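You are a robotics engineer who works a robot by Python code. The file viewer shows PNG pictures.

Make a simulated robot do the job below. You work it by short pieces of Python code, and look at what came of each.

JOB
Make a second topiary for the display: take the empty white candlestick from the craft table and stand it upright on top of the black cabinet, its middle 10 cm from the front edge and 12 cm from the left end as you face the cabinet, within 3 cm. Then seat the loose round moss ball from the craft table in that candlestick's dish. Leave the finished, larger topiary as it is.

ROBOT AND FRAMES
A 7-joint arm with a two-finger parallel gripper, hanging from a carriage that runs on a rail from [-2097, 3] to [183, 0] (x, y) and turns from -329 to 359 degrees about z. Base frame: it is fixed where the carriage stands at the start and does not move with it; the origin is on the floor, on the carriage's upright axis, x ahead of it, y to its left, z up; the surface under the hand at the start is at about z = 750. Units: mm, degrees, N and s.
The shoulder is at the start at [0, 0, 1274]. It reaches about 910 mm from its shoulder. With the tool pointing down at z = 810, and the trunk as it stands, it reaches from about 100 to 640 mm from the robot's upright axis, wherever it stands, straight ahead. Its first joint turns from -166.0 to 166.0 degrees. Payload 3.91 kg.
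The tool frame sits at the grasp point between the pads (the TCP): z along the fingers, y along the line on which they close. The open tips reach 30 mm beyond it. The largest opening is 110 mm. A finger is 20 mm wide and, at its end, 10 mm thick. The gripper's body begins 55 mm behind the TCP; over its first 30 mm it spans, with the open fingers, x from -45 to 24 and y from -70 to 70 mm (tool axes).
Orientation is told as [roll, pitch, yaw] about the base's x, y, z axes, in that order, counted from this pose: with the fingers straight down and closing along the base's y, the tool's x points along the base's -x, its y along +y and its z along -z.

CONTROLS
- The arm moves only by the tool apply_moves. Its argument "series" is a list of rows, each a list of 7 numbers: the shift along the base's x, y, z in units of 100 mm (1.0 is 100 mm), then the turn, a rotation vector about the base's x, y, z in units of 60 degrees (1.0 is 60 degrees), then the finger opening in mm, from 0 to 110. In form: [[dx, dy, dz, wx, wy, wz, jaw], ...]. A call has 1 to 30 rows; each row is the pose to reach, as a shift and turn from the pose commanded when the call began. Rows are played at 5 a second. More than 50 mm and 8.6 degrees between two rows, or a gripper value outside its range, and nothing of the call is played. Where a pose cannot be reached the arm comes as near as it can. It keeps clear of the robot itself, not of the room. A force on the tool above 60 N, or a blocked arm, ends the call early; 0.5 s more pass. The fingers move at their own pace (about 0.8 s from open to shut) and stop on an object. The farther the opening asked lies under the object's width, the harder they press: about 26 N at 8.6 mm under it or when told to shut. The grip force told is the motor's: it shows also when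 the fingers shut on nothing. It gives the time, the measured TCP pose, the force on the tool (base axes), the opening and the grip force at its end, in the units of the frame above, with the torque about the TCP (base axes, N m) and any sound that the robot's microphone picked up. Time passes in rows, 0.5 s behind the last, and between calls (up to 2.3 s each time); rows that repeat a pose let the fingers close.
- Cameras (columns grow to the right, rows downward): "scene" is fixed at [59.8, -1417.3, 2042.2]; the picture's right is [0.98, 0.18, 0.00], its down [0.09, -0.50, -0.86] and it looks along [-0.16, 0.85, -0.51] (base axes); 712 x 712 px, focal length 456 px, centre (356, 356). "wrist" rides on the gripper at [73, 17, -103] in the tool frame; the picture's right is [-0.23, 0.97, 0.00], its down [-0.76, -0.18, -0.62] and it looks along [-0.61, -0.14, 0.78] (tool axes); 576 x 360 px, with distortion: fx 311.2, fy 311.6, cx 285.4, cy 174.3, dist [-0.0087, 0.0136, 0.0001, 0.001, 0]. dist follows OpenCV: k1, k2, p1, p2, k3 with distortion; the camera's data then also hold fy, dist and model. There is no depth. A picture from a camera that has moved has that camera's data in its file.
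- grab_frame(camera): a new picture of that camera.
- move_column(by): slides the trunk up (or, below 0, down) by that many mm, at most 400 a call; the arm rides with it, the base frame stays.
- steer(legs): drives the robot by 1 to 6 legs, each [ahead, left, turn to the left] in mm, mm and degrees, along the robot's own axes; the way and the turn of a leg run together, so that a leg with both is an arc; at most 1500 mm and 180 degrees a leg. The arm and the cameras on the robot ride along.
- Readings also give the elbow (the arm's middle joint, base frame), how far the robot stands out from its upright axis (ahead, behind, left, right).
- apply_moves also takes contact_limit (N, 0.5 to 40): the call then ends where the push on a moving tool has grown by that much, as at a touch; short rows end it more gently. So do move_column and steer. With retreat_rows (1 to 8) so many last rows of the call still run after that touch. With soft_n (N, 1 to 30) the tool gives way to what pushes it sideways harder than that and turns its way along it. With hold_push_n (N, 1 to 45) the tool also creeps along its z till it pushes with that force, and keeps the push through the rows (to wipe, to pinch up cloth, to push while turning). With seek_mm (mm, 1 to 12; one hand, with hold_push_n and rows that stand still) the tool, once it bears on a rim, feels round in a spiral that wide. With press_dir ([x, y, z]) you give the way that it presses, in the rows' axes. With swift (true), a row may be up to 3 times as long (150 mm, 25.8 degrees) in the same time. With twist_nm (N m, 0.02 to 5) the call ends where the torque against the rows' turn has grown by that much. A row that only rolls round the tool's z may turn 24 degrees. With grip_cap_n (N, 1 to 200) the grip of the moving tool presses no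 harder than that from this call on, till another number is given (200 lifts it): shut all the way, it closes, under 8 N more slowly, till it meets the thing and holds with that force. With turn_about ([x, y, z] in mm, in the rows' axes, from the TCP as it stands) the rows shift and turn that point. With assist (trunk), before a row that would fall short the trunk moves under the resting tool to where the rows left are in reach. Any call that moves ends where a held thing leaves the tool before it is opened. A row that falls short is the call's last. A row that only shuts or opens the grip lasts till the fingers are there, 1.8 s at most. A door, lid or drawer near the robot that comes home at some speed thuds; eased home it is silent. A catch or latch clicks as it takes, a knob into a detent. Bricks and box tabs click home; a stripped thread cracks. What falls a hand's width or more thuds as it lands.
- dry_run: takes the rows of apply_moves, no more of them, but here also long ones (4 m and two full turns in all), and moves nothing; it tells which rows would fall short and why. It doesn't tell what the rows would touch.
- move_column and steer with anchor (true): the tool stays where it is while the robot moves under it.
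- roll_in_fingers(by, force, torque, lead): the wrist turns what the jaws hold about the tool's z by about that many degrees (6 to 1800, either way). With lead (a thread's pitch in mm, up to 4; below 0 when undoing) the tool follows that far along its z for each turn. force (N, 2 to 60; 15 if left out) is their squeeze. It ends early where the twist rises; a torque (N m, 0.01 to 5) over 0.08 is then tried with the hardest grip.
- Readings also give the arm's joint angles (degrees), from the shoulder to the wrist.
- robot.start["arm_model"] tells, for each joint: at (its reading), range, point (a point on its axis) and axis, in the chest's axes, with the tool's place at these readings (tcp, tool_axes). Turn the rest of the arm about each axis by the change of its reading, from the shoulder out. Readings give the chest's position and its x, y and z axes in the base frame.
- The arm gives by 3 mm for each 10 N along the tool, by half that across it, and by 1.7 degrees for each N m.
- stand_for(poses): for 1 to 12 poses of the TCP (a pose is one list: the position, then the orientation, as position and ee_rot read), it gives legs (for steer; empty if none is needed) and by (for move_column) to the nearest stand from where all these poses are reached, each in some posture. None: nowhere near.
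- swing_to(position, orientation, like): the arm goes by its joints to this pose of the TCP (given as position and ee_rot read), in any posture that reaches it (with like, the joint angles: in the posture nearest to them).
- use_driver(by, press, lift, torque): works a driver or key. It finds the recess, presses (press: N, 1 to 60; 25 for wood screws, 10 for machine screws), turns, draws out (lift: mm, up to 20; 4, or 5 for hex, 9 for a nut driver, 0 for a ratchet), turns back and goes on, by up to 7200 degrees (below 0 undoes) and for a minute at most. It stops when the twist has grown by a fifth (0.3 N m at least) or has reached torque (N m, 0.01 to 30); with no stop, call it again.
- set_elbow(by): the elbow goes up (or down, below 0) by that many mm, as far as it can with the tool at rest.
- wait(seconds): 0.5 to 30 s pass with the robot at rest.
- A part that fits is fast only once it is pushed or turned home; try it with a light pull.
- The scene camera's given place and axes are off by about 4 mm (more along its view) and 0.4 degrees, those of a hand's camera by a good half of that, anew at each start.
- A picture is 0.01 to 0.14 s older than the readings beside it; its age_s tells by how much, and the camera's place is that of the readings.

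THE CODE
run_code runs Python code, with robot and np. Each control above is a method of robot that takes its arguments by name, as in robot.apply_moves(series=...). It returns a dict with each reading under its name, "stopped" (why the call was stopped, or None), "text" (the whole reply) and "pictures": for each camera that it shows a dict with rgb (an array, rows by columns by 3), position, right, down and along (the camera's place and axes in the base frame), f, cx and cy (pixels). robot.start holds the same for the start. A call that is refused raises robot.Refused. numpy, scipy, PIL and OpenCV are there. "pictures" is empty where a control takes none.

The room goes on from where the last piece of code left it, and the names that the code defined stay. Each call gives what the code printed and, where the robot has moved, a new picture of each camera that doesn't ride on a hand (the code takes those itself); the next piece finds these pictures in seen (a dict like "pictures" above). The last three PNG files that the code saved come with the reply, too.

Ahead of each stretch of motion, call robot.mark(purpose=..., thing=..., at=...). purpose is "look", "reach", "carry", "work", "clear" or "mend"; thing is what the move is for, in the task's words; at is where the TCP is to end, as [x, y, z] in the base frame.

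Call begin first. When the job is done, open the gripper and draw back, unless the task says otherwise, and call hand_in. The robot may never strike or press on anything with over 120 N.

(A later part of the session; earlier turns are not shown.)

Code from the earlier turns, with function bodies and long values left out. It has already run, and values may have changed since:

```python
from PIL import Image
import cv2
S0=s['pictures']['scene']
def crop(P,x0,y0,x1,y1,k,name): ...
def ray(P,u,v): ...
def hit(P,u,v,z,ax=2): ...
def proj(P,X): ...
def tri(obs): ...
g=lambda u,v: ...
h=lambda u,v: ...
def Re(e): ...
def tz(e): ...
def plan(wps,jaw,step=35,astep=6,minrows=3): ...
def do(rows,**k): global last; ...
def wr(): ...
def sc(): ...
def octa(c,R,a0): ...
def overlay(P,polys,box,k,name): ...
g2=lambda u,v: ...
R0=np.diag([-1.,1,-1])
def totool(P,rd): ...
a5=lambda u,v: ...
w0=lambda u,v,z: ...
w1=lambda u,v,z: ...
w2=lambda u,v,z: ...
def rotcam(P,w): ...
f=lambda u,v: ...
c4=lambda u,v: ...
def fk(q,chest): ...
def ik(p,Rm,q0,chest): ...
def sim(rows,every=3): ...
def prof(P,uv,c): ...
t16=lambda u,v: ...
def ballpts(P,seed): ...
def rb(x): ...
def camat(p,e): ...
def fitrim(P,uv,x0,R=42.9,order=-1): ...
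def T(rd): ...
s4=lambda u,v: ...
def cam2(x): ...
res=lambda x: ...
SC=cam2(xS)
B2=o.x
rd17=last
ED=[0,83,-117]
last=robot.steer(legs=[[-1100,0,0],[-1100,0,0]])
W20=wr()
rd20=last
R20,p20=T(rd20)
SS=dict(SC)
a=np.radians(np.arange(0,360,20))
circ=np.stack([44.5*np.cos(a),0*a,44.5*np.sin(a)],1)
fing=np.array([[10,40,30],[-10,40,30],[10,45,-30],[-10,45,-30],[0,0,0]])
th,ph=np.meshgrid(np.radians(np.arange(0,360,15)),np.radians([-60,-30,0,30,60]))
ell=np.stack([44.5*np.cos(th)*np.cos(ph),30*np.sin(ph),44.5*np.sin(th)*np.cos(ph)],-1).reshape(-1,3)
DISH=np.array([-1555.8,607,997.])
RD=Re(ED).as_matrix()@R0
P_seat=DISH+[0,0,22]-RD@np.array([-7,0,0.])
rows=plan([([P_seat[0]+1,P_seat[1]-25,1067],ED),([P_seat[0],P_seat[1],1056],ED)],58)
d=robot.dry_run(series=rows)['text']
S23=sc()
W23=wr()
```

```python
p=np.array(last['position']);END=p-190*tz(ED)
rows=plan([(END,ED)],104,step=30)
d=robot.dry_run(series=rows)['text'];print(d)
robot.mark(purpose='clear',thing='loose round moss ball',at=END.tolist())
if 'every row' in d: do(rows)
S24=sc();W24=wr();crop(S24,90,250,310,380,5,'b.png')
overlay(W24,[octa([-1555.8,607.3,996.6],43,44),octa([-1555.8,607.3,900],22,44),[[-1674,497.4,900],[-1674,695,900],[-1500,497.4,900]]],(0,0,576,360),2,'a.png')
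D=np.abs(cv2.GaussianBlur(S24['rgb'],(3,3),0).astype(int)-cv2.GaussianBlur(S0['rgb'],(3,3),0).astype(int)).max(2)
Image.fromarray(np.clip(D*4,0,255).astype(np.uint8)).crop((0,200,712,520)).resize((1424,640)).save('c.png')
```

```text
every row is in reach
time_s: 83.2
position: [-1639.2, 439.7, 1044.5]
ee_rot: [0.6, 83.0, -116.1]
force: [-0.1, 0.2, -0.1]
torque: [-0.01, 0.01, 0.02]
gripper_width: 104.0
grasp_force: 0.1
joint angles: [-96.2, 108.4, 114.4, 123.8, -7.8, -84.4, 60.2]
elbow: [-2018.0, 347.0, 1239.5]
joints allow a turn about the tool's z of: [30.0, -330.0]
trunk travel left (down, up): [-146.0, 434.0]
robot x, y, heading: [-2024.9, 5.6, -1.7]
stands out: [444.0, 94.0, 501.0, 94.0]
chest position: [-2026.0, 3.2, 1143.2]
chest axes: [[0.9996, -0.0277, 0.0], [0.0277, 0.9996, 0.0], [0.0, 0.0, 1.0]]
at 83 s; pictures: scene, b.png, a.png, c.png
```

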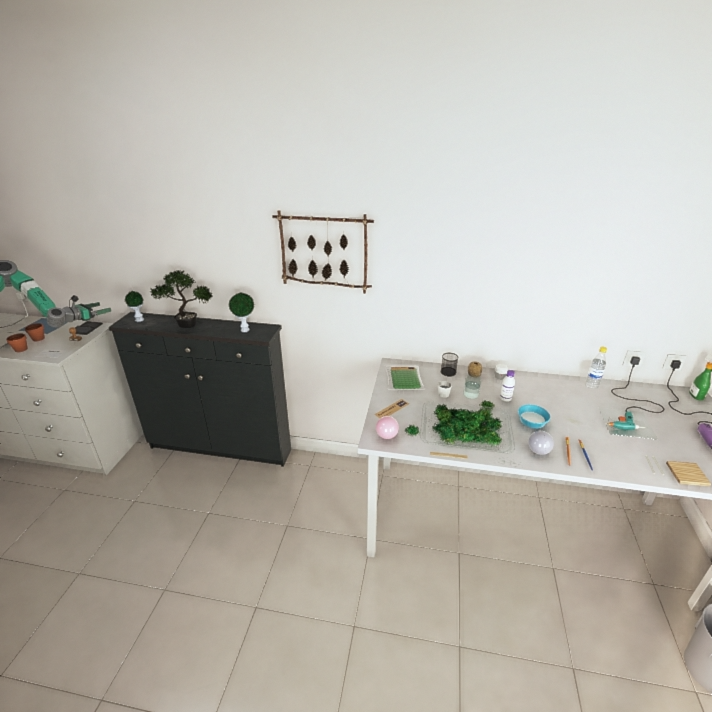

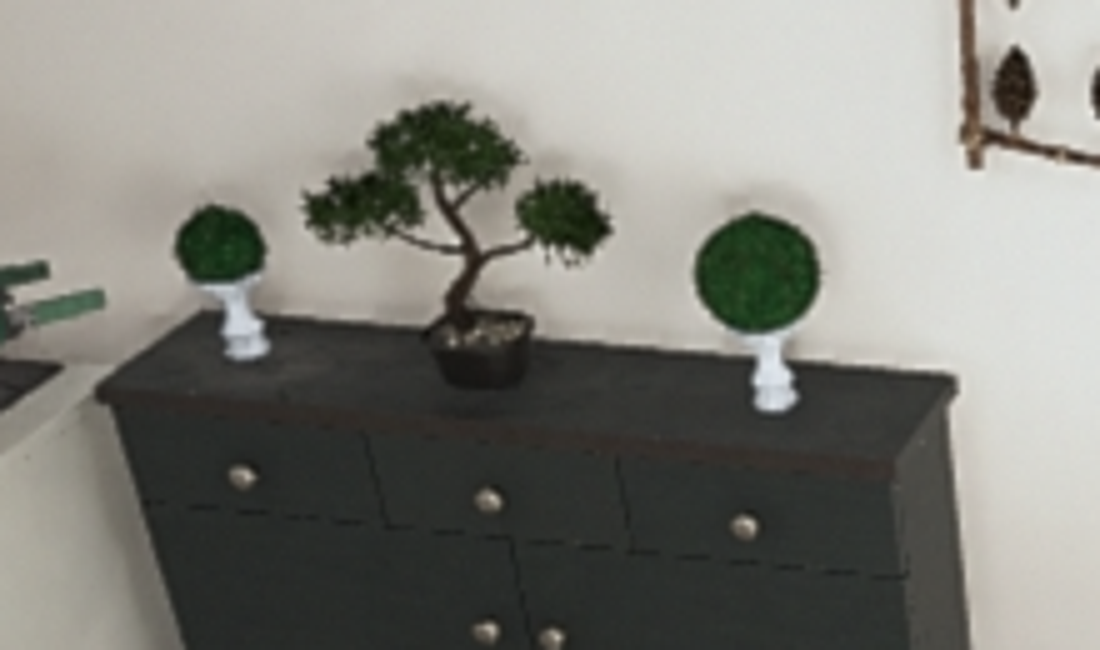

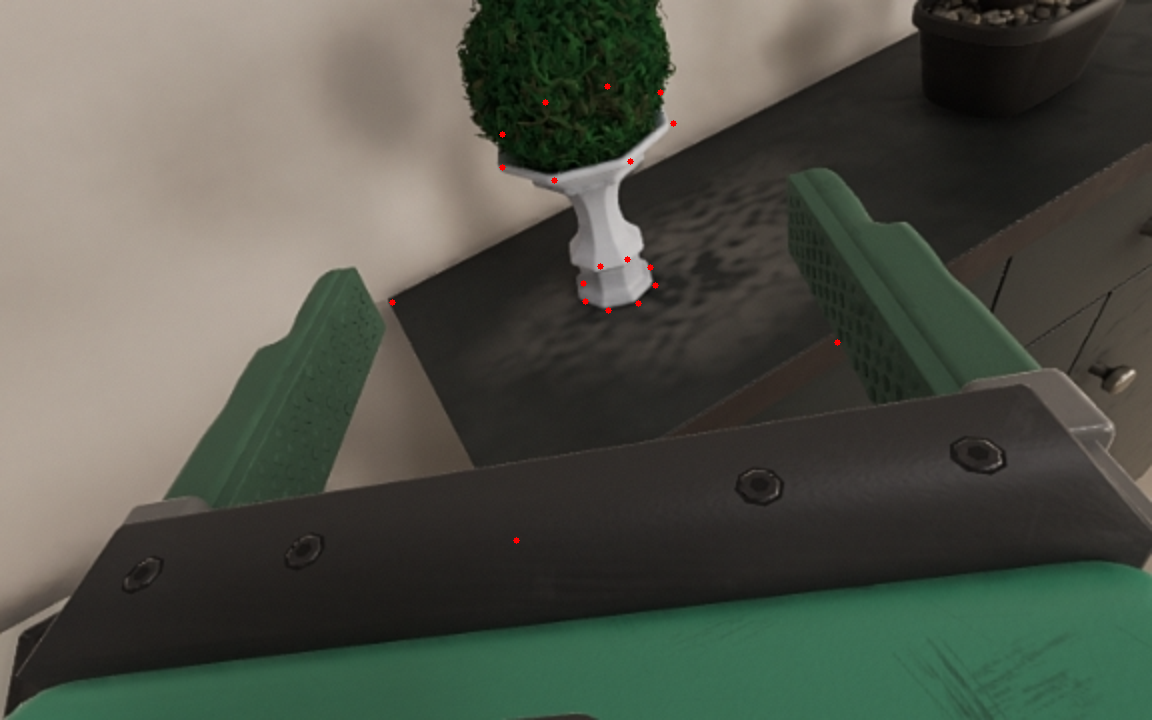

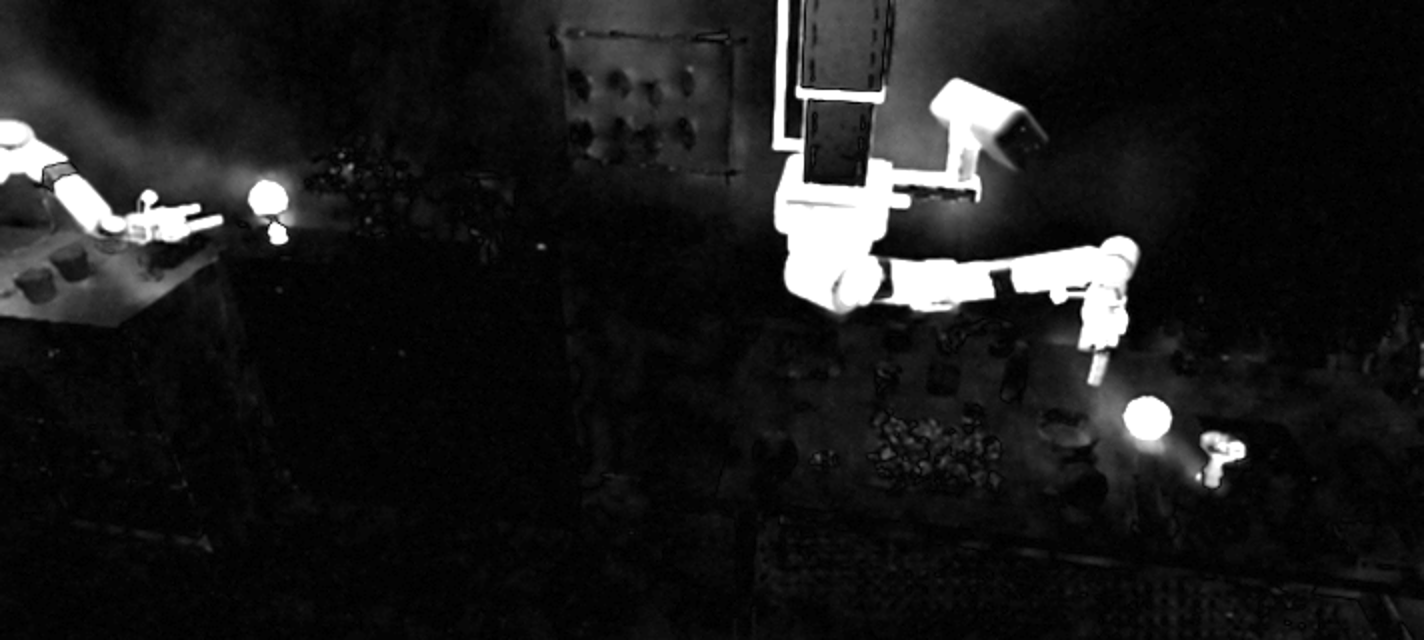

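Request:
hand_in()

```text
Handed in.
```

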